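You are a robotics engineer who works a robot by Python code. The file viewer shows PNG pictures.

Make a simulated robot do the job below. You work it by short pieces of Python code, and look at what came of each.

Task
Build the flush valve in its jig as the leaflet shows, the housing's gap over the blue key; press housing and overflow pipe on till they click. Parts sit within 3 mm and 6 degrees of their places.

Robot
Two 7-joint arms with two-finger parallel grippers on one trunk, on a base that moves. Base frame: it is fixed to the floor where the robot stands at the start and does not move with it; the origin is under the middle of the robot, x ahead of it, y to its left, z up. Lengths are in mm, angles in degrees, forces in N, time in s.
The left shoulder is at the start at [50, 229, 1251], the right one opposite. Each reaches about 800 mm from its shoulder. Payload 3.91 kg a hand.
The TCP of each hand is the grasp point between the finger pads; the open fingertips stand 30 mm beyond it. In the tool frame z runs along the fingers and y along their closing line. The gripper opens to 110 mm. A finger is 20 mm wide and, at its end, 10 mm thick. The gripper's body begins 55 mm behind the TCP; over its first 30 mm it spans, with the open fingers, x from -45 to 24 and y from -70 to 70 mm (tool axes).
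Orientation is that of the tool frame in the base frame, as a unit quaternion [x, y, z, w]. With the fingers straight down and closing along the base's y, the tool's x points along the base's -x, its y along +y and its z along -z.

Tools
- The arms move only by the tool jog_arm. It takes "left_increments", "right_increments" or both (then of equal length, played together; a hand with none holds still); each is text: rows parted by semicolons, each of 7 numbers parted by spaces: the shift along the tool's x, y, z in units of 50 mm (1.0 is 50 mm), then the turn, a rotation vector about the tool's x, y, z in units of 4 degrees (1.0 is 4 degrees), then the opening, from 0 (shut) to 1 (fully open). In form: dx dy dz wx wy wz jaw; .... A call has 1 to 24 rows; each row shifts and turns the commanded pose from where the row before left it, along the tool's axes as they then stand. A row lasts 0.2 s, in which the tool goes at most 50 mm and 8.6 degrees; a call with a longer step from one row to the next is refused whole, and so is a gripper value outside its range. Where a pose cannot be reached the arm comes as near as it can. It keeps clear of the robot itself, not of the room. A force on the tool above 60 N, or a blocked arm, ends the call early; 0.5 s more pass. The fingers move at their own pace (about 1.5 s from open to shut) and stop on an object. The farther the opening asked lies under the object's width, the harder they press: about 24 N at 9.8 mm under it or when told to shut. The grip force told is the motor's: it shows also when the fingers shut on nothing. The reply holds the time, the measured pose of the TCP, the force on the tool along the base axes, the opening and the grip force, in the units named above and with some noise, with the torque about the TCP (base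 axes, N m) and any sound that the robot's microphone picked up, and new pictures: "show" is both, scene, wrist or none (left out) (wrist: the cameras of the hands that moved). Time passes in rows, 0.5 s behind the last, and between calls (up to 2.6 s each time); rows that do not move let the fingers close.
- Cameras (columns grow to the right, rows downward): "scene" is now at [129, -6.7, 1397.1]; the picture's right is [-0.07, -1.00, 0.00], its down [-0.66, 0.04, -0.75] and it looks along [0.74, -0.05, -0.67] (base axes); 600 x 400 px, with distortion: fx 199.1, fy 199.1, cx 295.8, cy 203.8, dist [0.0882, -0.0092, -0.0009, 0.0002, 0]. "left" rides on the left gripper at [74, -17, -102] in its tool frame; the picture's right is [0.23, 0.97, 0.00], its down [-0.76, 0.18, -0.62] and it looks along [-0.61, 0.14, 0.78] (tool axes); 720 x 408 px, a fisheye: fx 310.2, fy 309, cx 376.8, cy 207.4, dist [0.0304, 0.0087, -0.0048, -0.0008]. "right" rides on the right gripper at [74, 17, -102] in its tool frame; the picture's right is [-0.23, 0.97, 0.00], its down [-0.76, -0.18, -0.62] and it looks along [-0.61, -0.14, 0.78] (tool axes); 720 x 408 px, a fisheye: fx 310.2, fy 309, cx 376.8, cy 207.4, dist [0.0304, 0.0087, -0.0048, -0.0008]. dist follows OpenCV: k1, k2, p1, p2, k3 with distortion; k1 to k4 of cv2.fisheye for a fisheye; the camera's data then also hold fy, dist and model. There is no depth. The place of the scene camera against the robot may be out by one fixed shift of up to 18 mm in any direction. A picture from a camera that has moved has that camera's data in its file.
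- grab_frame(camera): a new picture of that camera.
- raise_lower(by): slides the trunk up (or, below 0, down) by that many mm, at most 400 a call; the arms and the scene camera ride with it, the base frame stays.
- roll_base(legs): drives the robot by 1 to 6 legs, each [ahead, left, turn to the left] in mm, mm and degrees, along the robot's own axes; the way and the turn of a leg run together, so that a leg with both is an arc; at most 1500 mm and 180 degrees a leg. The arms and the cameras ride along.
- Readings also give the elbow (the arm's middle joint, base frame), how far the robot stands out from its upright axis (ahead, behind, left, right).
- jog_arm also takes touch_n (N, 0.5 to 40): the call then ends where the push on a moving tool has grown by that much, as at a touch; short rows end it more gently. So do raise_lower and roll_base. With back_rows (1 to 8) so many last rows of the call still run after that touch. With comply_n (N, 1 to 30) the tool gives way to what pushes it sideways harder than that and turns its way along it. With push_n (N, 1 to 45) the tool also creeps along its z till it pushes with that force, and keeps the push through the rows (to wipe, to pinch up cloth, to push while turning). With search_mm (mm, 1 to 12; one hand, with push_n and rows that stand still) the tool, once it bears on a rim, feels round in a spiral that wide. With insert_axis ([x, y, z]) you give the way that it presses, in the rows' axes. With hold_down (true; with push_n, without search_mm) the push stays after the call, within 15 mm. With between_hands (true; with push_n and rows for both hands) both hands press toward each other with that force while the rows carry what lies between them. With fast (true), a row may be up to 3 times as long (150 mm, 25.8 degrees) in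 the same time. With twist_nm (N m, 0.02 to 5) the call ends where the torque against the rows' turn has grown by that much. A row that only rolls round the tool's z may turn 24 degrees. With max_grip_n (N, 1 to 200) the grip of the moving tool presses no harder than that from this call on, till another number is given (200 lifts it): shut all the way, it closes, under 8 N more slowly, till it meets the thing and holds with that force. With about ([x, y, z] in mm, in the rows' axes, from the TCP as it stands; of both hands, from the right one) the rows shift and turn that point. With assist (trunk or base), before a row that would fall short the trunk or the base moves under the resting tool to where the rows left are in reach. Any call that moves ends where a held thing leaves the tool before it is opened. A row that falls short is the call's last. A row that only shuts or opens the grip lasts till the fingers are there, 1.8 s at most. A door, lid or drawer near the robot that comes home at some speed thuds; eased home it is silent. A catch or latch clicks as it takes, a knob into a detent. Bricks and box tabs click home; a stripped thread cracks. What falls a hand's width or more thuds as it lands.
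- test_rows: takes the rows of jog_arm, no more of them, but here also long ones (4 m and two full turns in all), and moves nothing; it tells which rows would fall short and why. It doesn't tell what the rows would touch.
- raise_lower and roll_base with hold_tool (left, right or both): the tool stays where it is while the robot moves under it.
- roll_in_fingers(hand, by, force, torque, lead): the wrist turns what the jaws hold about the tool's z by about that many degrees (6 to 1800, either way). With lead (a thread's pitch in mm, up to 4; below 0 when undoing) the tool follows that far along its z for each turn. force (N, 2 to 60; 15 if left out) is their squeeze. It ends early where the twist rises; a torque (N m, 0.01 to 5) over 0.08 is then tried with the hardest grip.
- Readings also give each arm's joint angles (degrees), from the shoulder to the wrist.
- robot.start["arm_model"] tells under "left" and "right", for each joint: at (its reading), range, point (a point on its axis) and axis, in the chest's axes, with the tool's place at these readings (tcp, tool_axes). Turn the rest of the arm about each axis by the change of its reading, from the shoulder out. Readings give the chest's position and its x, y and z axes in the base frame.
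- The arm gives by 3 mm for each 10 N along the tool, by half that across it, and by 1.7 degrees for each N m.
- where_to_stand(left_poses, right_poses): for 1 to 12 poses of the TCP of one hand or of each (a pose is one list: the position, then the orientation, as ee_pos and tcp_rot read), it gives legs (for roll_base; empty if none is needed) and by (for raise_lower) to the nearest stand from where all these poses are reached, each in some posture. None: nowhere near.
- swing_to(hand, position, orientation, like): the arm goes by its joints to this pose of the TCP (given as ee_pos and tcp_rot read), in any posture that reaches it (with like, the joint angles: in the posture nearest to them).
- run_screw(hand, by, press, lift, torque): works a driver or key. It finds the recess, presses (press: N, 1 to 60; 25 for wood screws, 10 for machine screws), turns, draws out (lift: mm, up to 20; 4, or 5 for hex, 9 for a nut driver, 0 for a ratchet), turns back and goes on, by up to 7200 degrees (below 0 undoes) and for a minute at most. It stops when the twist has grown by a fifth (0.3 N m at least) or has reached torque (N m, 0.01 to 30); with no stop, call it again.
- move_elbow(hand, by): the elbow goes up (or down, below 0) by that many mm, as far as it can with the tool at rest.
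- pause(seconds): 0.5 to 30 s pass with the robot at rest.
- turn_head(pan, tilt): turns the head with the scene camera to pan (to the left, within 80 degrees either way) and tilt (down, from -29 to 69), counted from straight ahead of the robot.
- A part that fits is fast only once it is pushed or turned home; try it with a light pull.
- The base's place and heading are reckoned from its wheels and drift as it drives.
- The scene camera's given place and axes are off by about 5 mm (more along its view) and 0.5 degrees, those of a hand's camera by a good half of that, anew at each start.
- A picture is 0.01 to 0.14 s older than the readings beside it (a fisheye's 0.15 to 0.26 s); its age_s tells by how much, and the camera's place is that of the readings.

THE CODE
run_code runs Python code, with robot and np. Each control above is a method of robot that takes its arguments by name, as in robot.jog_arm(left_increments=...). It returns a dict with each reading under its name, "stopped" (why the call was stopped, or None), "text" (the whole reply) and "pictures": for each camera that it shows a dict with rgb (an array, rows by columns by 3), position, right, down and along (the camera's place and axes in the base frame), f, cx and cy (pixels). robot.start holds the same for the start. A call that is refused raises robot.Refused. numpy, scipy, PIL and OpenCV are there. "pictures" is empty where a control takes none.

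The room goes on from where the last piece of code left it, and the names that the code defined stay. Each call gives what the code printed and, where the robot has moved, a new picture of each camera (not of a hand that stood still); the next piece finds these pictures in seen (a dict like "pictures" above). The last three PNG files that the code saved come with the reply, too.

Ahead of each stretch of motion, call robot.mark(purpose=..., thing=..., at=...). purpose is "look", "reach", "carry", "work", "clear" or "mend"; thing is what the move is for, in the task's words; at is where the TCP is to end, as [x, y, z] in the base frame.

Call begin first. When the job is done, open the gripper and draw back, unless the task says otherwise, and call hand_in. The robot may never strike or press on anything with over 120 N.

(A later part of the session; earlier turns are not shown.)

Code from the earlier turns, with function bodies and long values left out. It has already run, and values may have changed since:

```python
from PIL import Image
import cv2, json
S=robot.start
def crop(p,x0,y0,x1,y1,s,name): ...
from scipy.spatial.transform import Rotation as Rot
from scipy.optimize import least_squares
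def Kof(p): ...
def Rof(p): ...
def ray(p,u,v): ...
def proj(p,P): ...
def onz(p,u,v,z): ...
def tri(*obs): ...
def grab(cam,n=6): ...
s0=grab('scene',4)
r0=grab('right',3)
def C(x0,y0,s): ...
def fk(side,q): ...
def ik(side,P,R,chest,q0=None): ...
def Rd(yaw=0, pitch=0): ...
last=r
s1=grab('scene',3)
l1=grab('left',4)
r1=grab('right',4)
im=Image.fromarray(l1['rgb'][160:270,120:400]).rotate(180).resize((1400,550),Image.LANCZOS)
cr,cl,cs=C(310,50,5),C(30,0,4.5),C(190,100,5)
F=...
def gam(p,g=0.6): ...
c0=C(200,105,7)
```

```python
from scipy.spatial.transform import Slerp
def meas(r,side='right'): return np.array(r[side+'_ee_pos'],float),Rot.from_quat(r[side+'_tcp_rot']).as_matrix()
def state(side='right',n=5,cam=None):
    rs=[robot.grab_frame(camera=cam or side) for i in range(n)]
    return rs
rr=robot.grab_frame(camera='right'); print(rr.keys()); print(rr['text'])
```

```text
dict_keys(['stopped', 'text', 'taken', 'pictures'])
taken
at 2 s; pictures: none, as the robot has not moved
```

```python
CMD={'right':[np.array([511.8,-109.9,1179.8]),Rd(0),1.0],'left':[*meas(last,'left'),1.0]}
def mkrows(side,wps,v=40,w=7.5,ease=True):
    # wps: list of (pos,R or None,opening mm or None); one flowing path
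    P,R,J=CMD[side]; Ps=[P];Rs=[R];Js=[J];T=[0]
    for p,r,j in wps:
        p=np.array(p,float); r=Rs[-1] if r is None else r; j=Js[-1] if j is None else j/110
        t=max(np.linalg.norm(p-Ps[-1])/v,np.degrees(Rot.from_matrix(Rs[-1].T@r).magnitude())/w,1e-3)
        Ps.append(p);Rs.append(r);Js.append(j);T.append(T[-1]+t)
    L=T[-1]
    if ease and L>1:
        n=int(np.ceil(L+1.1)); wts=np.ones(n); wts[0]=.5; wts[-1]=.4
    else: n=int(np.ceil(L)); wts=np.ones(n)
    ts=np.minimum(np.cumsum(wts)/wts.sum()*L,L); sl=Slerp(T,Rot.from_matrix(Rs)); Ps=np.array(Ps); rows=[]
    for t in ts:
        p=np.array([np.interp(t,T,Ps[:,i]) for i in range(3)]); r=sl(t).as_matrix(); j=np.interp(t,T,Js)
        rows.append(np.r_[R.T@(p-P)/50,Rot.from_matrix(R.T@r).as_rotvec(degrees=True)/4,j]); P,R=p,r
    return rows,[P,R,Js[-1]]
def txt(rows): return '; '.join(' '.join('%.5f'%x for x in r) for r in rows)
LOG=[]
def rep(r,side='right'):
    P,R=meas(r,side)
    print('t',r['time_s'],'stop',r['stopped'],'| pos',P,'ypr',Rot.from_matrix(R@np.diag([-1.,1,-1])).as_euler('ZYX',degrees=True).round(2),'F',r[side+'_ft_force'],'T',r[side+'_ft_torque'],'w',r[side+'_gripper_width'],'gf',r[side+'_finger_force'],'q',r[side+'_joint angles'],'chest',r['chest position'])
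    for l in r['text'].split('\n'):
        if not l.startswith(('left_','right_','time_s','trunk t','robot x','stands','chest','head')) or 'mean' in l: print('   ',l)
def go(wps,side='right',v=40,w=7.5,hold=0,ease=True,test=True,**kw):
    global last
    rows,end=mkrows(side,wps,v,w,ease)
    rows+=[np.r_[np.zeros(6),end[2]]]*hold
    if test:
        t=robot.test_rows(**{side+'_increments':txt(rows)})
        if 'short' in t['text'] and 'no row' not in t['text'].lower(): print('TEST',t); return None
    r=robot.jog_arm(**{side+'_increments':txt(rows)},**kw); last=r; LOG.append(r)
    CMD[side]=end; rep(r,side); return r
def sync(side='right',r=None):
    P,R=meas(r or last,side); CMD[side][0]=P
rows,_=mkrows('right',[([650,-88,1120],Rd(-45),92),([777,-67,1040],Rd(-90),82),([777,-67,881],None,None)])
print(robot.test_rows(right_increments=txt(rows)))
```

```text
{'stopped': None, 'text': 'every row is in reach', 'every row is in reach': '', 'pictures': {}}
at 2 s; pictures: scene
```

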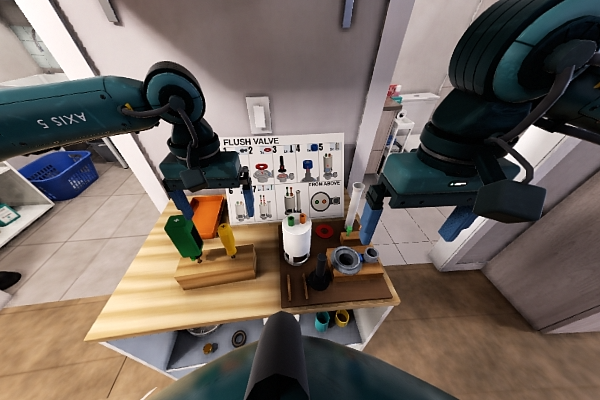

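```python
def go(wps,side='right',v=40,w=7.5,hold=0,ease=True,test=True,**kw):
    global last
    rows,end=mkrows(side,wps,v,w,ease)
    rows+=[np.r_[np.zeros(6),end[2]]]*hold
    if test:
        t=robot.test_rows(**{side+'_increments':txt(rows)})
        if not t['text'].startswith('every row is in reach'): raise RuntimeError(t['text'])
    r=robot.jog_arm(**{side+'_increments':txt(rows)},**kw); last=r; LOG.append(r)
    CMD[side]=end; rep(r,side); return r
robot.mark(purpose="reach",thing="red seal",at=[777,-67,881])
go([([650,-88,1095],Rd(-50),92)])
r2=grab('right',4); s2=grab('scene',2)
Image.fromarray(r2['rgb']).resize((1440,816),Image.LANCZOS).save('a.png')
```

```text
t 4.0 stop None | pos [ 648.1  -85.7 1095.3] ypr [-49.9   -0.1    0.05] F [0.0, 1.0, 0.0] T [0.01, -0.02, -0.03] w 93.0 gf 0.2 q [89.5, 41.1, -83.1, 106.3, -88.8, 96.5, -64.8] chest [209.1, 69.7, 1250.6]
    right joints allow a turn about the tool's z of: [230.0, -100.0]
at 4 s; pictures: scene, right, a.png
```

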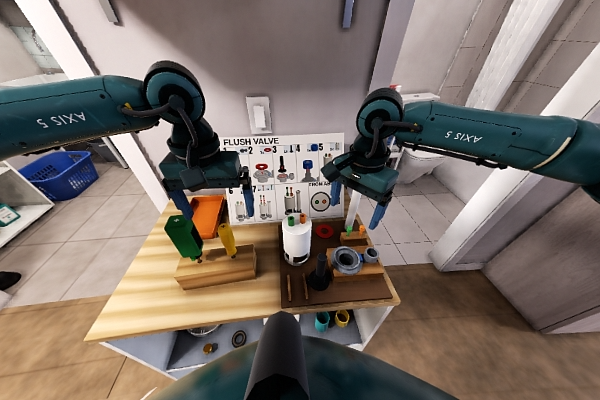

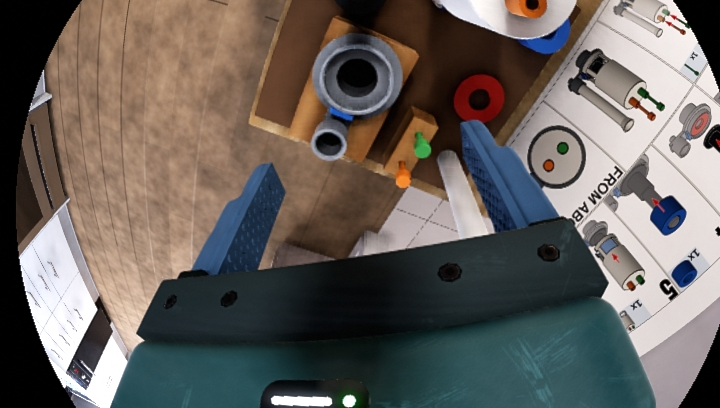

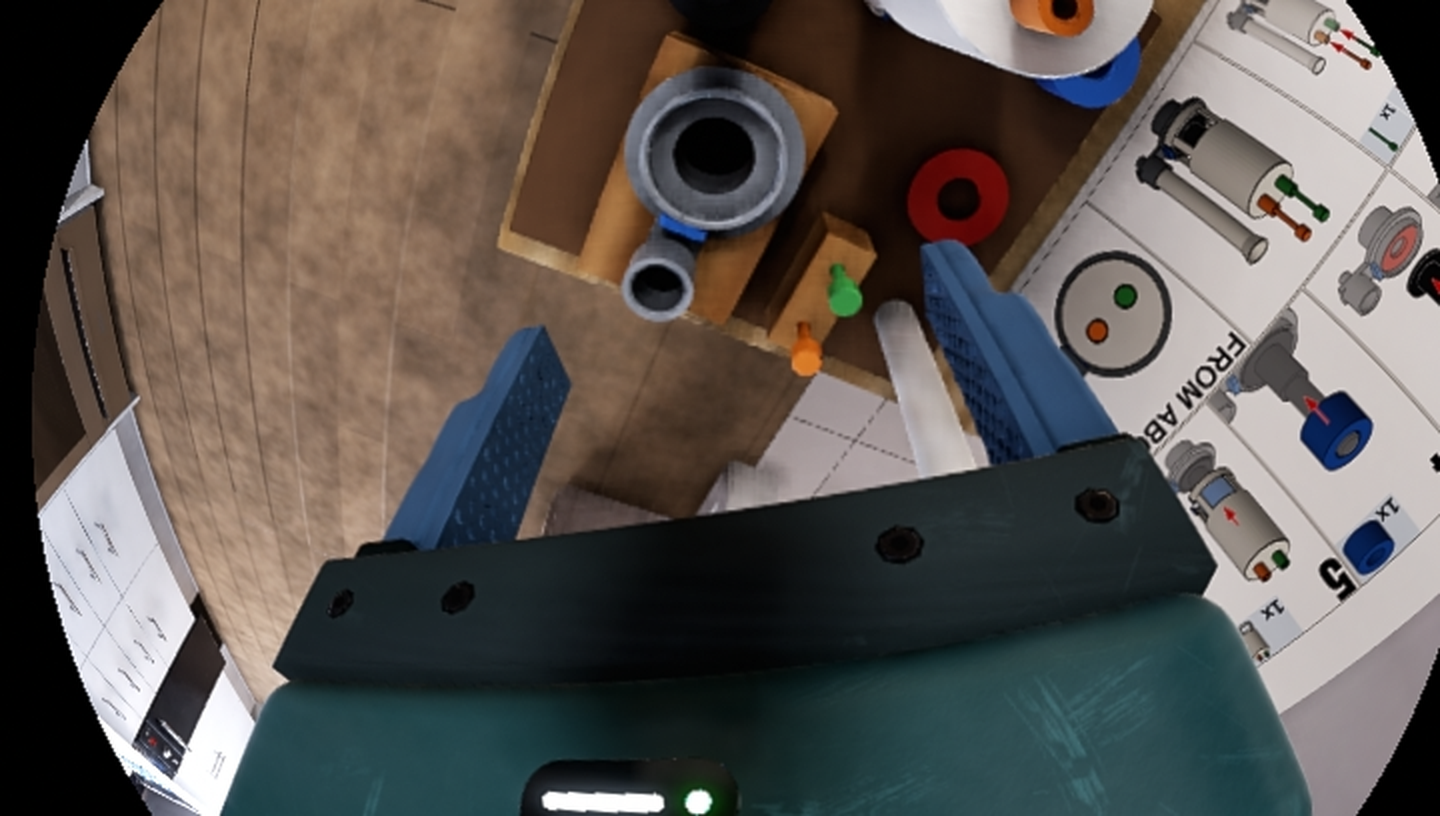

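```python
print(last['text'])
for i in range(4):
    p=robot.grab_frame(camera='right')['pictures']['right']; print(p['position'],p['along'],p['right'])
def plane(p,O,U,V,nu,nv,g=1.0):
    a,b=np.meshgrid(np.arange(nu),np.arange(nv)); P=np.array(O)+a.reshape(-1,1)*np.array(U)+b.reshape(-1,1)*np.array(V)
    uv=proj(p,P).reshape(nv,nu,2).astype(np.float32)
    im=cv2.remap(p['rgb'],uv[...,0],uv[...,1],cv2.INTER_CUBIC)
    return (255*(im/255.)**g).astype(np.uint8)
from PIL import ImageDraw
def top(p,cx,cy,z,h=50,s=6,g=0.8,circ=(),step=10):
    # picture up = +x, left = +y
    n=int(2*h*s); im=Image.fromarray(plane(p,[cx+h,cy+h,z],[0,-1/s,0],[-1/s,0,0],n,n,g)); d=ImageDraw.Draw(im)
    for x in range(int(np.ceil((cx-h)/step))*step,int(cx+h),step):
        v=(cx+h-x)*s; d.line([0,v,8,v],fill='yellow'); d.text((10,v-5),str(x),fill='yellow')
    for y in range(int(np.ceil((cy-h)/step))*step,int(cy+h),step):
        u=(cy+h-y)*s; d.line([u,0,u,8],fill='yellow'); d.text((u-10,10),str(y),fill='yellow')
    for x,y,r in circ:
        for t in np.linspace(0,2*np.pi,48,endpoint=False):
            u,v=(cy+h-y-r*np.sin(t))*s,(cx+h-x-r*np.cos(t))*s; d.ellipse([u-1,v-1,u+1,v+1],fill='lime')
    return im
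def side_by(ims,name):
    ims=[i if isinstance(i,Image.Image) else Image.fromarray(i) for i in ims]
    W=sum(i.width for i in ims);H=max(i.height for i in ims);o=Image.new('RGB',(W,H));x=0
    for i in ims:o.paste(i,(x,0));x+=i.width
    o.save(name)
O=np.array([995,272,1110.]);U=(np.array([1010,-150,1110.])-O)/1200;V=(np.array([838,268,850.])-O)/860
Image.fromarray(plane(r2,O,U,V,1250,900)).save('a.png')
side_by([top(r2,639,-125,900,70,5),top(r1,639,-125,900,70,5)],'b.png')
```

```text
time_s: 4.0
left_ee_pos: [630.5, 199.2, 1131.0]
left_tcp_rot: [0.0, 1.0, 0.0, 0.0]
left_ft_force: [-0.5, -0.5, -0.2]
left_ft_torque: [0.0, 0.05, -0.01]
left_gripper_width: 110.0
left_finger_force: 0.2
left_joint angles: [96.6, 37.9, -85.1, 107.9, -82.3, 96.9, -109.3]
left_elbow: [514.2, 474.4, 1279.9]
right_ee_pos: [648.1, -85.7, 1095.3]
right_tcp_rot: [0.422, 0.907, 0.0, 0.001]
right_ft_force: [0.0, 1.0, 0.0]
right_ft_torque: [0.01, -0.02, -0.03]
right_gripper_width: 93.0
right_finger_force: 0.2
right_joint angles: [89.5, 41.1, -83.1, 106.3, -88.8, 96.5, -64.8]
right_elbow: [506.4, -349.7, 1250.6]
right joints allow a turn about the tool's z of: [230.0, -100.0]
trunk travel left (down, up): [-471.0, 32.0]
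robot x, y, heading: [208.0, 67.5, -0.2]
stands out: [498.0, 295.0, 464.0, 480.0]
chest position: [209.1, 69.7, 1250.6]
chest axes: [[1.0, 0.0017, 0.0001], [-0.0017, 1.0, 0.0], [-0.0001, 0.0, 1.0]]
head pan, tilt: [-3.9, 41.7]
[ 614.   -17.7 1198.6] [ 0.286 -0.556 -0.78 ] [0.891 0.455 0.003]
[ 614.   -17.7 1198.6] [ 0.286 -0.556 -0.78 ] [0.891 0.455 0.003]
[ 614.   -17.7 1198.6] [ 0.286 -0.556 -0.78 ] [0.891 0.455 0.003]
[ 614.   -17.7 1198.6] [ 0.286 -0.556 -0.78 ] [0.891 0.455 0.003]
at 4 s; pictures: a.png, b.png
```

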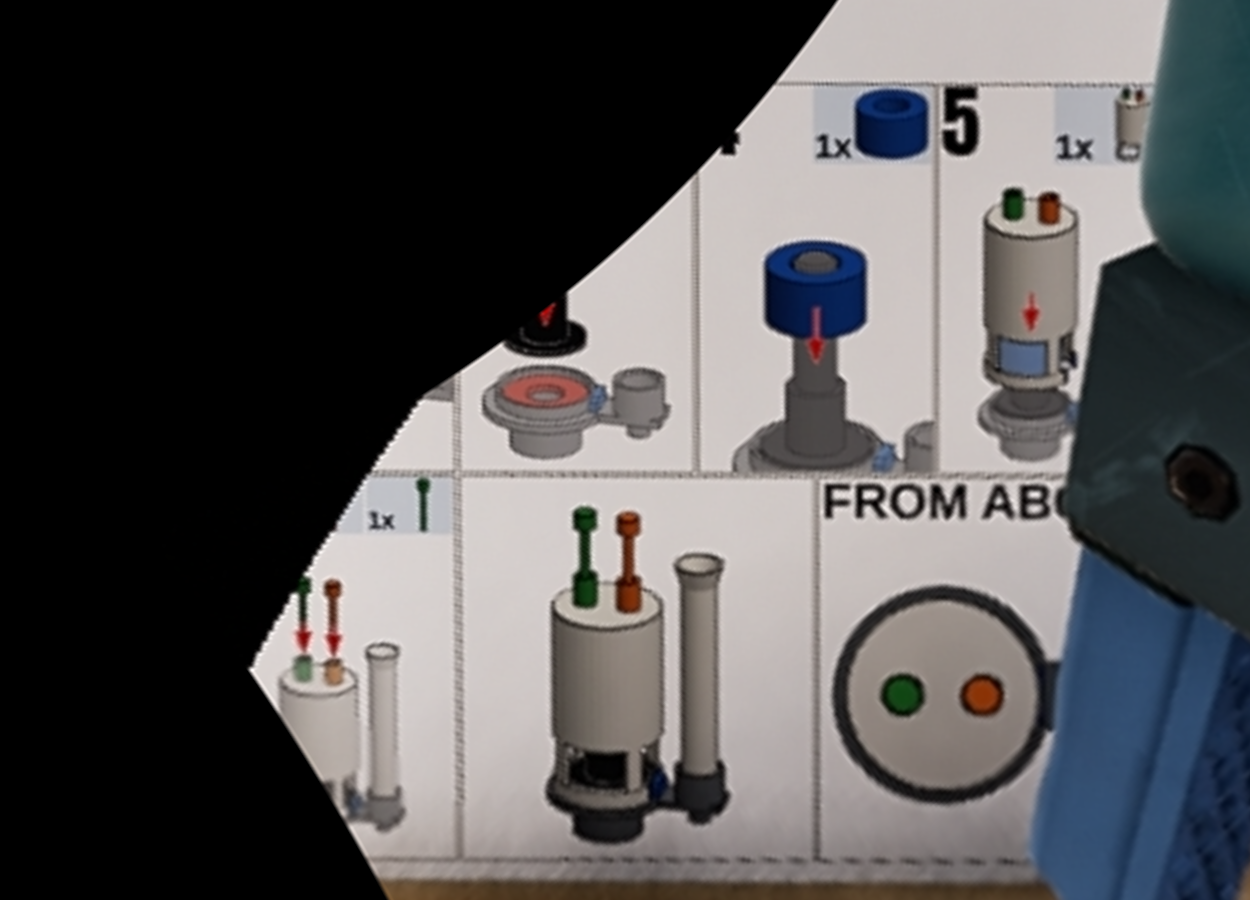

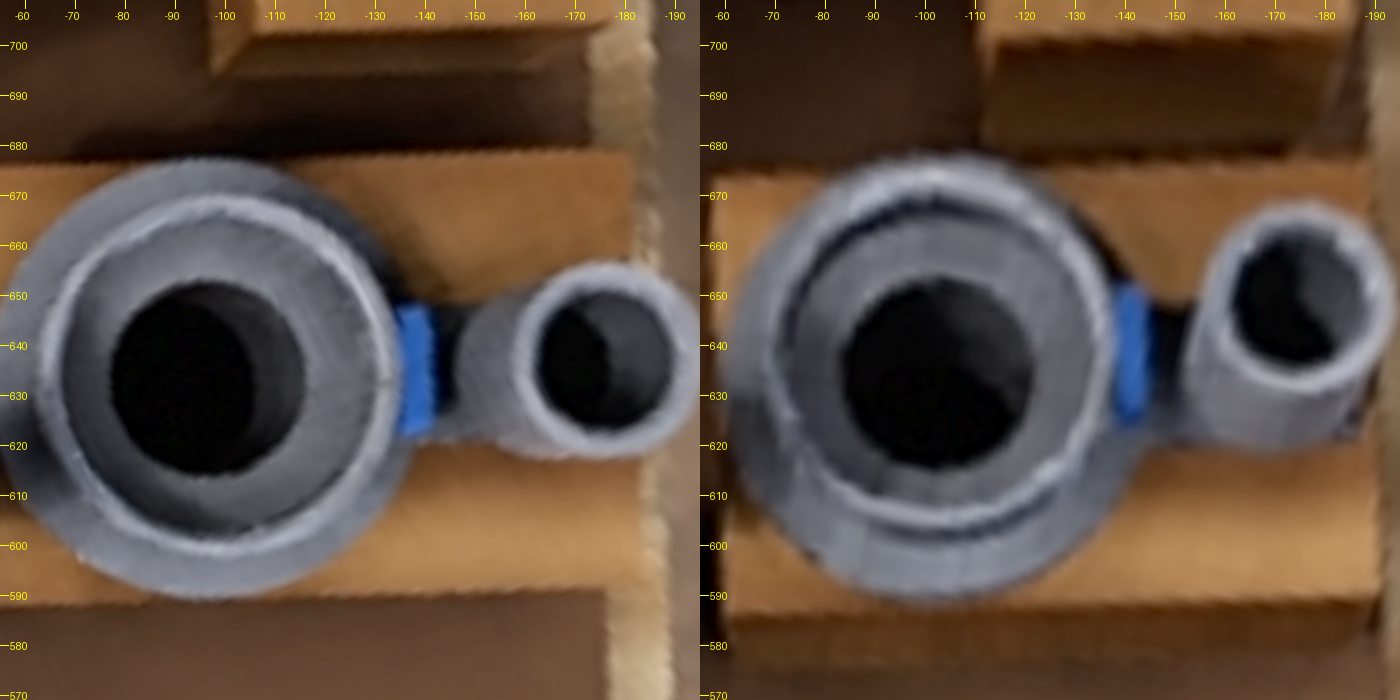

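```python
go([([745,-70,1065],Rd(-85),84),([774,-64,985],Rd(-90),82)])
r3=grab('right',4)
MT=np.array([74,17,-102.])
def mountR(p,r): return meas(r)[1].T@Rof(p)
RM=Rot.from_matrix([mountR(r0,S),mountR(r2,LOG[0]),mountR(r3,LOG[1])]).mean().as_matrix()
def tcp(p):
    R=Rof(p)@RM.T; return p['position']-R@MT,R
def ypr(R): return Rot.from_matrix(R@np.diag([-1.,1,-1])).as_euler('ZYX',degrees=True).round(2)
for p in (r0,r1,r2,r3): print(tcp(p)[0],ypr(tcp(p)[1]))
Image.fromarray(r3['rgb']).resize((1440,816),Image.LANCZOS).save('a.png')
```

```text
t 6.3 stop None | pos [772.4 -62.9 985.2] ypr [-89.68   0.     0.  ] F [-0.2, -0.3, -0.6] T [0.02, -0.02, 0.01] w 81.8 gf 0.1 q [80.4, 22.8, -87.7, 67.9, -97.7, 85.4, -45.1] chest [209.1, 69.7, 1250.6]
    right joints allow a turn about the tool's z of: [220.0, -120.0]
[ 302.101 -179.58  1179.458] [-0.04  0.05 -0.07]
[ 511.399 -109.378 1179.351] [ 0.07  0.12 -0.04]
[ 649.041  -85.329 1096.78 ] [-49.86  -0.16   0.11]
[772.24  -63.476 985.783] [-89.68   0.01   0.01]
at 6 s; pictures: scene, right, a.png
```

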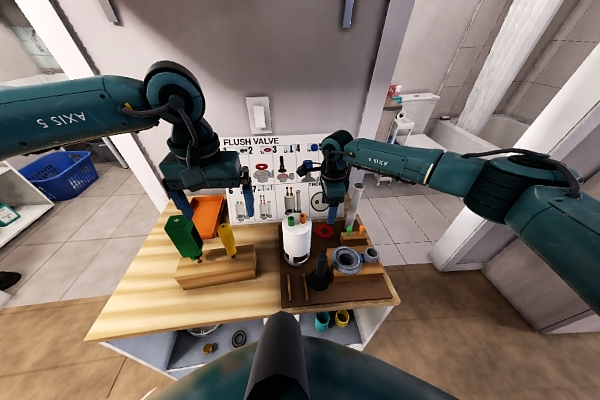

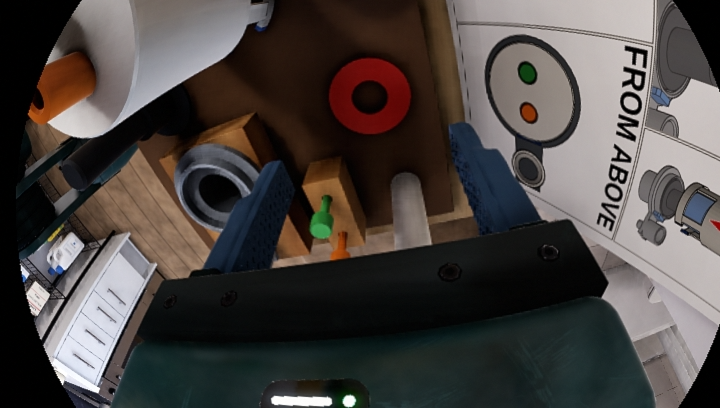

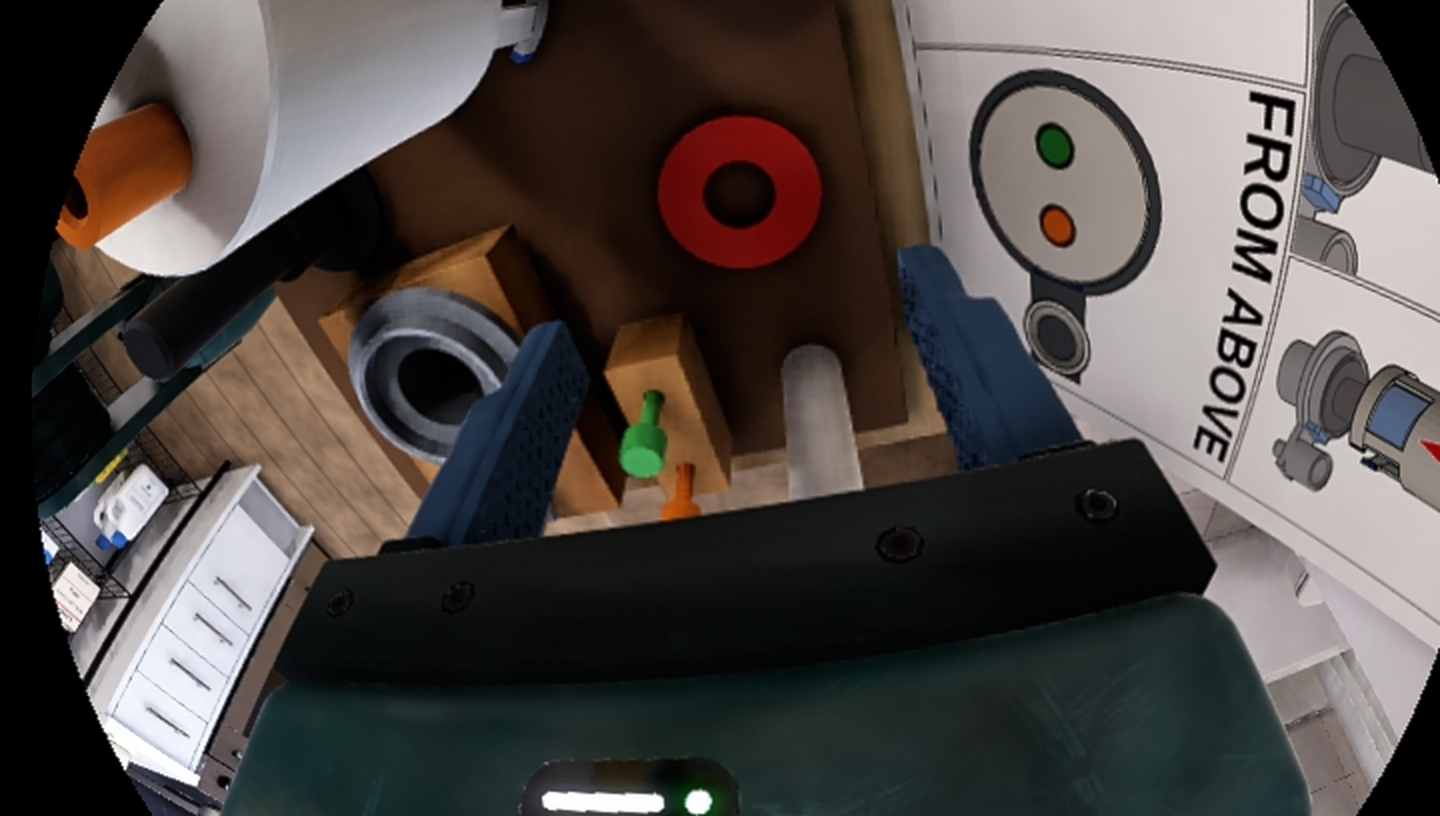

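```python
from scipy.ndimage import map_coordinates,gaussian_filter1d
def rays(p,uv):
    n=cv2.fisheye.undistortPoints(np.array(uv,float).reshape(-1,1,2),Kof(p),np.array(p['dist'],float)).reshape(-1,2)
    d=np.c_[n,np.ones(len(n))]; return d/np.linalg.norm(d,axis=1)[:,None]
def onzs(p,uv,z):
    d=rays(p,uv)@Rof(p).T; return p['position']+d*((z-p['position'][2])/d[:,2])[:,None]
CH=dict(lum=[.33,.34,.33],red=[1,-.5,-.5],blue=[-.7,-.3,1],green=[-.7,1,-.3],cool=[-1,0,1],orange=[1,0,-1])
def edges(p,c,z,r,tol=3,ch='lum',sign=0,arcs=((0,360),),it=3,da=5):
    im=p['rgb'].astype(float)@np.array(CH[ch]); c=np.array(c,float)
    A=np.radians(np.concatenate([np.arange(a,b,da) for a,b in arcs]))
    for k in range(it):
        t=tol if k==0 else max(tol/2**k,1.0); pts=[]
        rs=r+np.arange(-t-.5,t+.5,0.1)
        for a in A:
            v=0
            for dd in (-1.5,0,1.5):
                aa=a+np.radians(dd)
                uv=proj(p,np.c_[c[0]+rs*np.cos(aa),c[1]+rs*np.sin(aa),np.full(len(rs),z)])
                v=v+map_coordinates(im,[uv[:,1],uv[:,0]],order=1,mode='nearest')
            mm=0.1/np.linalg.norm(uv[1]-uv[0])
            g=gaussian_filter1d(v,max(mm*.5/.1,1),order=1,mode='nearest'); g=np.abs(g) if sign==0 else g*sign
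            i=np.argmax(g[4:-4])+4; pts.append([c[0]+rs[i]*np.cos(a),c[1]+rs[i]*np.sin(a),z])
        pts=np.array(pts)
        s=least_squares(lambda x:np.hypot(pts[:,0]-x[0],pts[:,1]-x[1])-x[2],[*c,r],loss='cauchy',f_scale=.3); c=s.x[:2]; r=s.x[2]
    ok=np.abs(s.fun)<0.8
    return dict(c=c,r=r,z=z,uv=proj(p,pts[ok]),rms=np.sqrt(np.mean(s.fun[ok]**2)),n=(int(ok.sum()),len(ok)))
V=dict(r0=r0,r1=r1,r2=r2,r3=r3,l1=l1); OBS={}
def add(vn,name,c,z,r,show=None,**kw):
    e=edges(V[vn],c,z,r,**kw); OBS[vn,name]=e; print(vn,name,e['c'],round(e['r'],2),round(e['rms'],2),e['n'])
    h=e['r']*1.35; return top(V[vn],*e['c'],z,h,150/h,circ=[(*e['c'],e['r'])])
def sheet(ims,name,nc=4):
    w=max(i.width for i in ims);h=max(i.height for i in ims);o=Image.new('RGB',(w*min(nc,len(ims)),h*((len(ims)-1)//nc+1)))
    for k,i in enumerate(ims):o.paste(i,(w*(k%nc),h*(k//nc)))
    o.save(name)
ims=[]
for vn,uv in dict(r1=cr(626,753),r2=(479,98.5),r3=(369.5,96)).items():
    c=onz(V[vn],*uv,852)[:2]
    ims.append(add(vn,'seal_o',c,852,31.5,ch='red',sign=-1)); ims.append(add(vn,'seal_i',c,852,13.3,ch='red',sign=1))
for vn,uv in dict(r1=cr(464,476),r2=(356.8,77.3),r3=(221,193)).items():
    ims.append(add(vn,'seat',onz(V[vn],*uv,894)[:2],894,19.5,sign=1,arcs=((0,360),) if vn!='r3' else ((30,250),)))
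for vn,uv in dict(r1=cr(222,573),r2=(328.5,143)).items():
    ims.append(add(vn,'sock_i',onz(V[vn],*uv,917)[:2],917,13,sign=1))
sheet(ims,'a.png')
crop(gam(r3,.7),220,100,520,260,4.5,'b.png')
```

```text
r1 seal_o [778.423 -67.159] 31.03 0.09 (72, 72)
r1 seal_i [778.454 -67.266] 13.07 0.09 (72, 72)
r2 seal_o [774.28  -63.204] 31.53 0.15 (68, 72)
r2 seal_i [774.226 -63.274] 13.48 0.13 (72, 72)
r3 seal_o [766.001 -63.862] 31.98 0.07 (72, 72)
r3 seal_i [765.999 -63.76 ] 13.95 0.08 (72, 72)
r1 seat [ 637.238 -102.638] 19.77 0.17 (72, 72)
r2 seat [633.722 -98.062] 20.11 0.16 (72, 72)
r3 seat [629.732 -96.939] 20.1 0.09 (44, 44)
r1 sock_i [ 639.249 -170.884] 13.22 0.21 (72, 72)
r2 sock_i [ 635.592 -166.786] 13.55 0.2 (72, 72)
at 6 s; pictures: a.png, b.png
```

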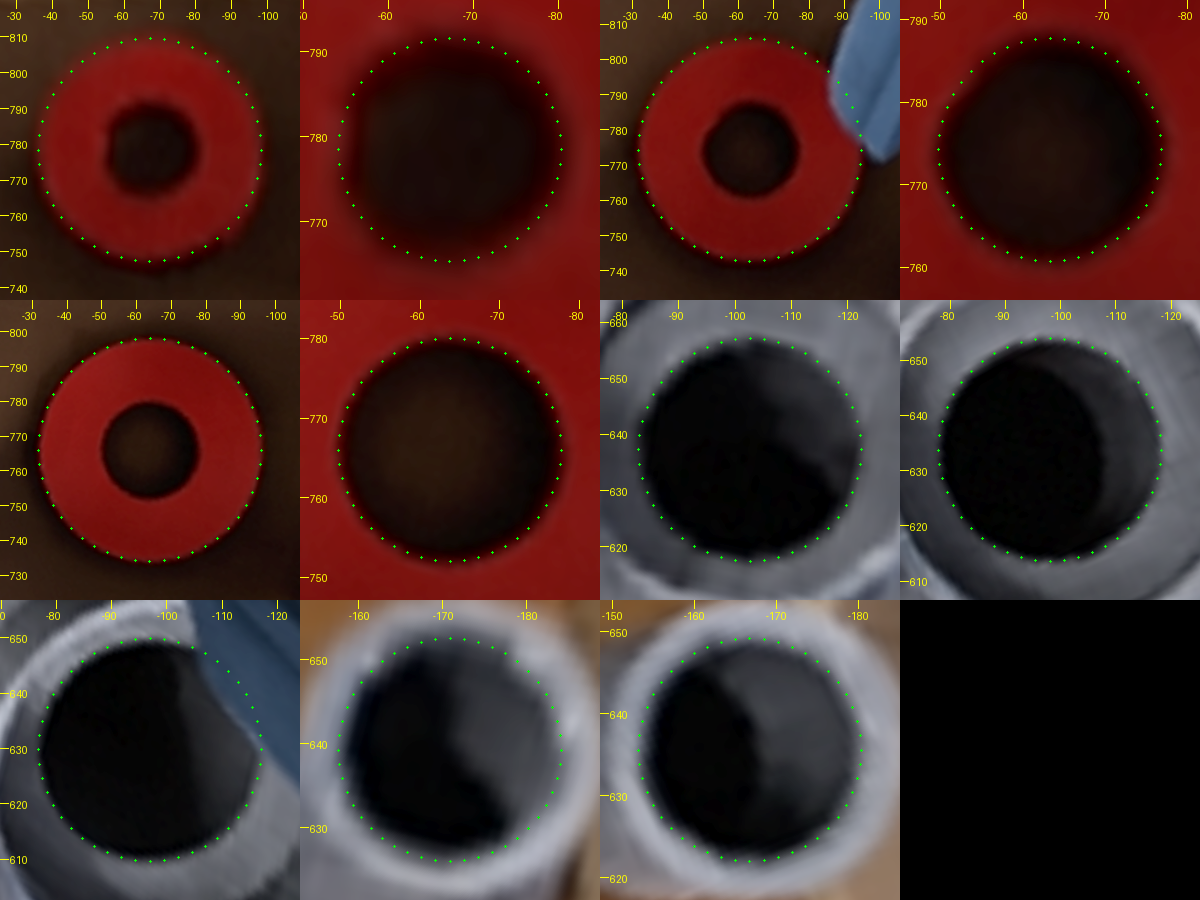

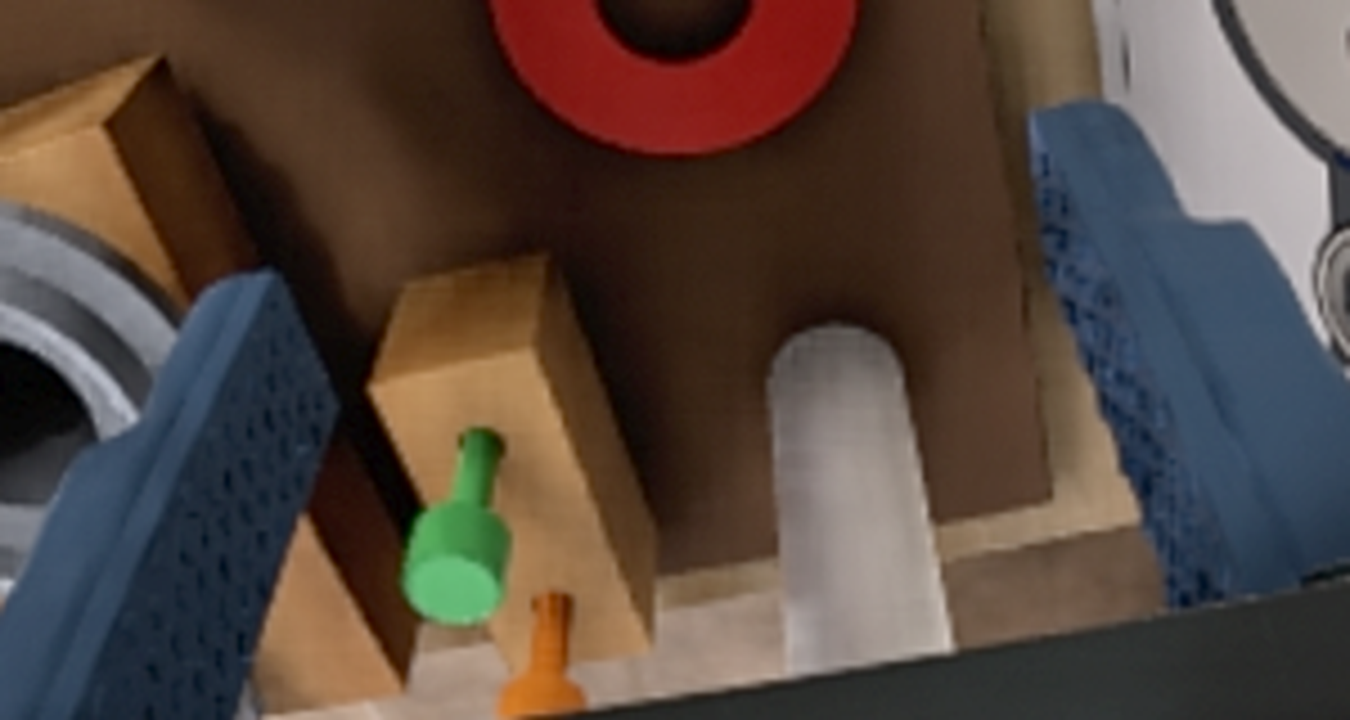

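```python
def toolcam(p,m=np.zeros(6)):
    q=dict(p); R=Rot.from_rotvec(np.radians(m[3:])).as_matrix()@RM
    q['position']=MT+m[:3]; q['right'],q['down'],q['along']=R.T; return q
def corr(p,m=None):
    m=M if m is None else m
    P,R=tcp(p); q=dict(p); Rc=R@Rot.from_rotvec(np.radians(m[3:])).as_matrix()@RM
    q['position']=P+R@(MT+m[:3]); q['right'],q['down'],q['along']=Rc.T; return q
def corrw(p,m):
    q=dict(p); Rc=Rot.from_rotvec(np.radians(m[3:])).as_matrix()@Rof(p); q['position']=p['position']+m[:3]; q['right'],q['down'],q['along']=Rc.T; return q
c3=C(220,100,4.5); c2=C(0,0,2)
tc=toolcam(r3)
for uv in ((272,266),(339,402),(1032,110)): print(onz(tc,*c3(*uv),30))
PT={('r1','jigFL'):cr(641,568),('r2','jigFL'):c2(838,111),('r3','jigFL'):c3(105,126),('l1','jigFL'):cl(620,352),
('r1','blkNL'):cr(472,678),('r3','blkNL'):c3(368,389),('r2','blkNL'):c2(829,232),('l1','blkNL'):cl(474,432),
('r1','blkFL'):cr(488,757),('r3','blkFL'):c3(534,347),('r2','blkFL'):c2(877,256),('l1','blkFL'):cl(489,523),
('r1','grod'):cr(432,805),('r3','grod'):c3(454,591),('r2','grod'):c2(846,301),('l1','grod'):cl(369,526),
('r1','orod'):cr(299,829),('r2','orod'):c2(806,361),('l1','orod'):cl(278,517),
('r1','stemtop'):cr(806,415),('r3','stemtop'):c2(146,350),('l1','stemtop'):cl(538,107),
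('r1','boardNR'):cr(38,212),('r2','boardNR'):c2(522,235),('r0','boardNR'):C(370,140,4)(101,226),
('r1','boardFR'):cr(298,914),('r3','boardFR'):c3(1052,497)}
add('l1','seat',onz(l1,*cl(471,200),894)[:2],894,19.5,sign=1,arcs=((150,460),))
add('l1','sock_i',onz(l1,*cl(248,230),917)[:2],917,13,sign=1)
FING=[(c3(272,266),(10,-41,30)),(c3(339,402),(-10,-41,30)),(c3(1032,110),(10,41,30))]
M=np.zeros(6); ML=np.zeros(6); X={}
def bundle(fs=2.0,zfix={},pr=True):
    global M,ML
    cn=sorted({k[1] for k in OBS}); pn=sorted({k[1] for k in PT}); x0=[*M,*ML]
    for n in cn:
        e=[v for k,v in OBS.items() if k[1]==n][-1]; x0+=list(X.get(n,[*e['c'],e['z'],e['r']]))
    for n in pn: x0+=list(tri(*[(V[k[0]],*v) for k,v in PT.items() if k[1]==n])[0])
    RY={k:rays(V[k[0]],e['uv']) for k,e in OBS.items()}
    def f(x,det=False):
        cams={n:(corr(p,x[:6]) if n[0]=='r' else corrw(p,x[6:12])) for n,p in V.items()}
        res=[x[:3]/2.5,x[3:6]/.3,x[6:9]/3,x[9:12]/.35]; D={}
        for k,e in OBS.items():
            c=x[12+4*cn.index(k[1]):][:4]; p=cams[k[0]]; d=RY[k]@np.array([p['right'],p['down'],p['along']]); t=(c[2]-p['position'][2])/d[:,2]
            Q=p['position']+d*t[:,None]; er=(np.hypot(Q[:,0]-c[0],Q[:,1]-c[1])-c[3])/t*310
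            mu=er.mean(); res+=[(er-mu)/.25*np.sqrt(2/len(er)),[mu/.5]]; D[k]=(round(er.std(),2),round(mu,2))
        for k,uv in PT.items():
            P=x[12+4*len(cn)+3*pn.index(k[1]):][:3]; er=proj(cams[k[0]],P)[0]-uv; res.append(er/.5); D[k]=er.round(2)
        for uv,P in FING:
            er=proj(toolcam(r3,x[:6]),P)[0]-uv; res.append(er/fs); D[P]=er.round(2)
        for n,(z,sg) in zfix.items(): res.append([((x[12+4*cn.index(n)+2] if n in cn else x[12+4*len(cn)+3*pn.index(n)+2])-z)/sg])
        return D if det else np.concatenate(res)
    s=least_squares(f,x0,loss='soft_l1',f_scale=1.5); x=s.x; M=x[:6]; ML=x[6:12]; sd=np.sqrt(np.diag(np.linalg.pinv(s.jac.T@s.jac)))
    print('M',M,sd[:6]); print('ML',ML,'cost',s.cost)
    for i,n in enumerate(cn): X[n]=x[12+4*i:][:4]; print(n,X[n].round(2),sd[12+4*i:][:3].round(1))
    for i,n in enumerate(pn): X[n]=x[12+4*len(cn)+3*i:][:3]; print(n,X[n].round(2))
    if pr: print('; '.join('%s %s'%(k,np.array(v)) for k,v in f(x,True).items()))
bundle(fs=50); bundle(fs=2)
```

```text
[ 12.878 -46.93   30.   ]
[ -6.428 -46.372  30.   ]
[12.112 36.828 30.   ]
l1 seat [ 641.    -103.911] 19.78 0.09 (62, 62)
l1 sock_i [ 643.734 -173.092] 13.07 0.12 (72, 72)
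M [-4.245  4.243  0.353  0.126 -0.554 -0.182] [1.438 1.156 2.102 0.149 0.156 0.173]
ML [ 0.449 -0.976  0.46  -0.042 -0.5   -0.343] cost 32.99602134062217
seal_i [772.1  -63.59 873.24  12.7 ] [0.8 0.9 2.2]
seal_o [772.09 -63.61 873.35  29.38] [0.8 0.9 2.2]
seat [640.86 -98.68 903.51  19.38] [0.6 0.7 2.2]
sock_i [ 642.53 -164.9   927.14   13.  ] [0.6 0.6 2.2]
blkFL [ 739.26 -107.68  901.36]
blkNL [ 709.81 -108.45  901.64]
boardFR [ 823.96 -189.67  865.  ]
boardNR [ 555.38 -202.16  851.71]
grod [ 724.95 -124.54  937.21]
jigFL [683.68 -53.66 897.34]
orod [ 726.01 -164.51  935.9 ]
stemtop [602.45 -18.4  975.64]
('r1', 'seal_o') [0.18 0.25]; ('r1', 'seal_i') [ 0.19 -0.09]; ('r2', 'seal_o') [0.23 0.27]; ('r2', 'seal_i') [ 0.19 -0.01]; ('r3', 'seal_o') [ 0.11 -0.27]; ('r3', 'seal_i') [0.13 0.05]; ('r1', 'seat') [0.23 0.02]; ('r2', 'seat') [0.2  0.17]; ('r3', 'seat') [ 0.16 -0.13]; ('r1', 'sock_i') [ 0.17 -0.04]; ('r2', 'sock_i') [0.21 0.14]; ('l1', 'seat') [ 0.12 -0.04]; ('l1', 'sock_i') [ 0.1  -0.18]; ('r1', 'jigFL') [-0.35 -0.09]; ('r2', 'jigFL') [0.05 1.52]; ('r3', 'jigFL') [-0.48 -0.21]; ('l1', 'jigFL') [0.52 0.11]; ('r1', 'blkNL') [-0.24  0.53]; ('r3', 'blkNL') [-0.11 -0.39]; ('r2', 'blkNL') [-0.12  0.03]; ('l1', 'blkNL') [-0.26 -0.08]; ('r1', 'blkFL') [ 0.26 -0.36]; ('r3', 'blkFL') [0.22 0.3 ]; ('r2', 'blkFL') [ 0.16 -0.25]; ('l1', 'blkFL') [-0.08 -0.13]; ('r1', 'grod') [ 0.22 -0.36]; ('r3', 'grod') [ 0.05 -0.15]; ('r2', 'grod') [0.2  0.16]; ('l1', 'grod') [-0.69 -0.18]; ('r1', 'orod') [ 0.03 -0.53]; ('r2', 'orod') [0.35 0.13]; ('l1', 'orod') [-0.28 -0.09]; ('r1', 'stemtop') [ 0.51 -0.01]; ('r3', 'stemtop') [0.21 0.1 ]; ('l1', 'stemtop') [-0.07 -0.12]; ('r1', 'boardNR') [-0.17  0.43]; ('r2', 'boardNR') [-0.11 -3.61]; ('r0', 'boardNR') [-0.63  0.36]; ('r1', 'boardFR') [ 0.34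 -0.83]; ('r3', 'boardFR') [0.22 0.27]; (10, -41, 30) [ 1.22 -5.94]; (-10, -41, 30) [ 0.71 -4.24]; (10, 41, 30) [-0.84 -6.66]
M [-2.687  4.231  3.095  0.039 -0.695 -0.225] [0.986 0.713 1.302 0.112 0.121 0.121]
ML [ 0.007  0.449 -1.31   0.028 -0.526 -0.366] cost 35.01120124947193
seal_i [772.41 -62.7  870.21  12.74] [0.5 0.6 1.4]
seal_o [772.4  -62.72 870.32  29.46] [0.5 0.6 1.4]
seat [640.76 -97.96 900.25  19.43] [0.5 0.6 1.2]
sock_i [ 642.43 -164.39  923.84   13.04] [0.4 0.5 1.3]
blkFL [ 739.45 -106.93  898.25]
blkNL [ 709.92 -107.73  898.48]
boardFR [ 824.49 -189.09  862.24]
boardNR [ 555.36 -201.51  848.76]
grod [ 725.03 -123.84  934.17]
jigFL [683.72 -52.81 894.1 ]
orod [ 726.17 -163.99  932.72]
stemtop [602.21 -17.4  972.44]
('r1', 'seal_o') [0.16 0.27]; ('r1', 'seal_i') [ 0.17 -0.08]; ('r2', 'seal_o') [0.22 0.28]; ('r2', 'seal_i') [ 0.18 -0.01]; ('r3', 'seal_o') [ 0.12 -0.28]; ('r3', 'seal_i') [0.12 0.04]; ('r1', 'seat') [0.22 0.03]; ('r2', 'seat') [0.19 0.16]; ('r3', 'seat') [ 0.18 -0.13]; ('r1', 'sock_i') [ 0.18 -0.04]; ('r2', 'sock_i') [0.22 0.14]; ('l1', 'seat') [ 0.11 -0.04]; ('l1', 'sock_i') [ 0.12 -0.18]; ('r1', 'jigFL') [-0.35 -0.12]; ('r2', 'jigFL') [0.08 1.56]; ('r3', 'jigFL') [-0.48 -0.21]; ('l1', 'jigFL') [0.48 0.08]; ('r1', 'blkNL') [-0.23  0.52]; ('r3', 'blkNL') [-0.11 -0.44]; ('r2', 'blkNL') [-0.13  0.05]; ('l1', 'blkNL') [-0.3  -0.07]; ('r1', 'blkFL') [ 0.27 -0.37]; ('r3', 'blkFL') [0.21 0.27]; ('r2', 'blkFL') [ 0.15 -0.23]; ('l1', 'blkFL') [-0.13 -0.12]; ('r1', 'grod') [ 0.27 -0.37]; ('r3', 'grod') [ 0.05 -0.16]; ('r2', 'grod') [0.19 0.21]; ('l1', 'grod') [-0.7  -0.21]; ('r1', 'orod') [ 0.05 -0.54]; ('r2', 'orod') [0.33 0.15]; ('l1', 'orod') [-0.27 -0.08]; ('r1', 'stemtop') [0.7  0.05]; ('r3', 'stemtop') [0.27 0.24]; ('l1', 'stemtop') [ 0.1  -0.16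]; ('r1', 'boardNR') [-0.1   0.63]; ('r2', 'boardNR') [-0.17 -3.59]; ('r0', 'boardNR') [-0.73  0.26]; ('r1', 'boardFR') [ 0.31 -0.72]; ('r3', 'boardFR') [0.21 0.25]; (10, -41, 30) [ 0.35 -1.12]; (-10, -41, 30) [0.09 0.54]; (10, 41, 30) [ 0.08 -1.93]
at 6 s; pictures: none, as the robot has not moved
```

```python
def onvert(p,uv,xy):
    d=ray(p,*uv);o=p['position'];t=((np.array(xy[:2])-o[:2])@d[:2])/(d[:2]@d[:2]);return (o+d*t).round(1)
q3=corr(r3)
print(onvert(q3,c3(548,254),X['blkFL']),onvert(q3,c3(404,284),X['blkNL']),onvert(q3,c3(163,57),X['jigFL']))
for k in [k for k in PT if k[1]=='boardNR']: del PT[k]
del PT['r2','jigFL']
def here(side='right'):
    p=robot.grab_frame(camera='right')['pictures']['right']; P,R=tcp(p); print('tcp(cam)',P.round(2),ypr(R),'cmd',CMD['right'][0].round(2),ypr(CMD['right'][1])); return P,R
CMD['right'][0]=np.array([772.4,-63.3,985.5]); CMD['right'][1]=Rd(-89.8)
go([([772.3,-63,922],Rd(-90),76)])
here()
V['r4']=r4=grab('right',4)
Image.fromarray(gam(r4,.8)['rgb']).resize((1440,816),Image.LANCZOS).save('a.png')
```

```text
[ 738.8 -106.6  867.9] [ 710.2 -107.9  865.1] [683.9 -53.1 865.6]
t 7.5 stop None | pos [774.2 -62.8 921.6] ypr [-90.24   0.     0.16] F [0.4, -0.3, 1.0] T [0.03, 0.02, -0.04] w 77.5 gf 0.1 q [74.8, 20.5, -89.7, 62.5, -100.5, 79.0, -46.8] chest [209.1, 69.6, 1250.6]
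    right joints allow a turn about the tool's z of: [220.0, -120.0]
tcp(cam) [774.04 -62.99 923.52] [-90.24  -0.09  -0.03] cmd [772.3 -63.  922. ] [-90.   0.   0.]
at 7 s; pictures: scene, right, a.png
```

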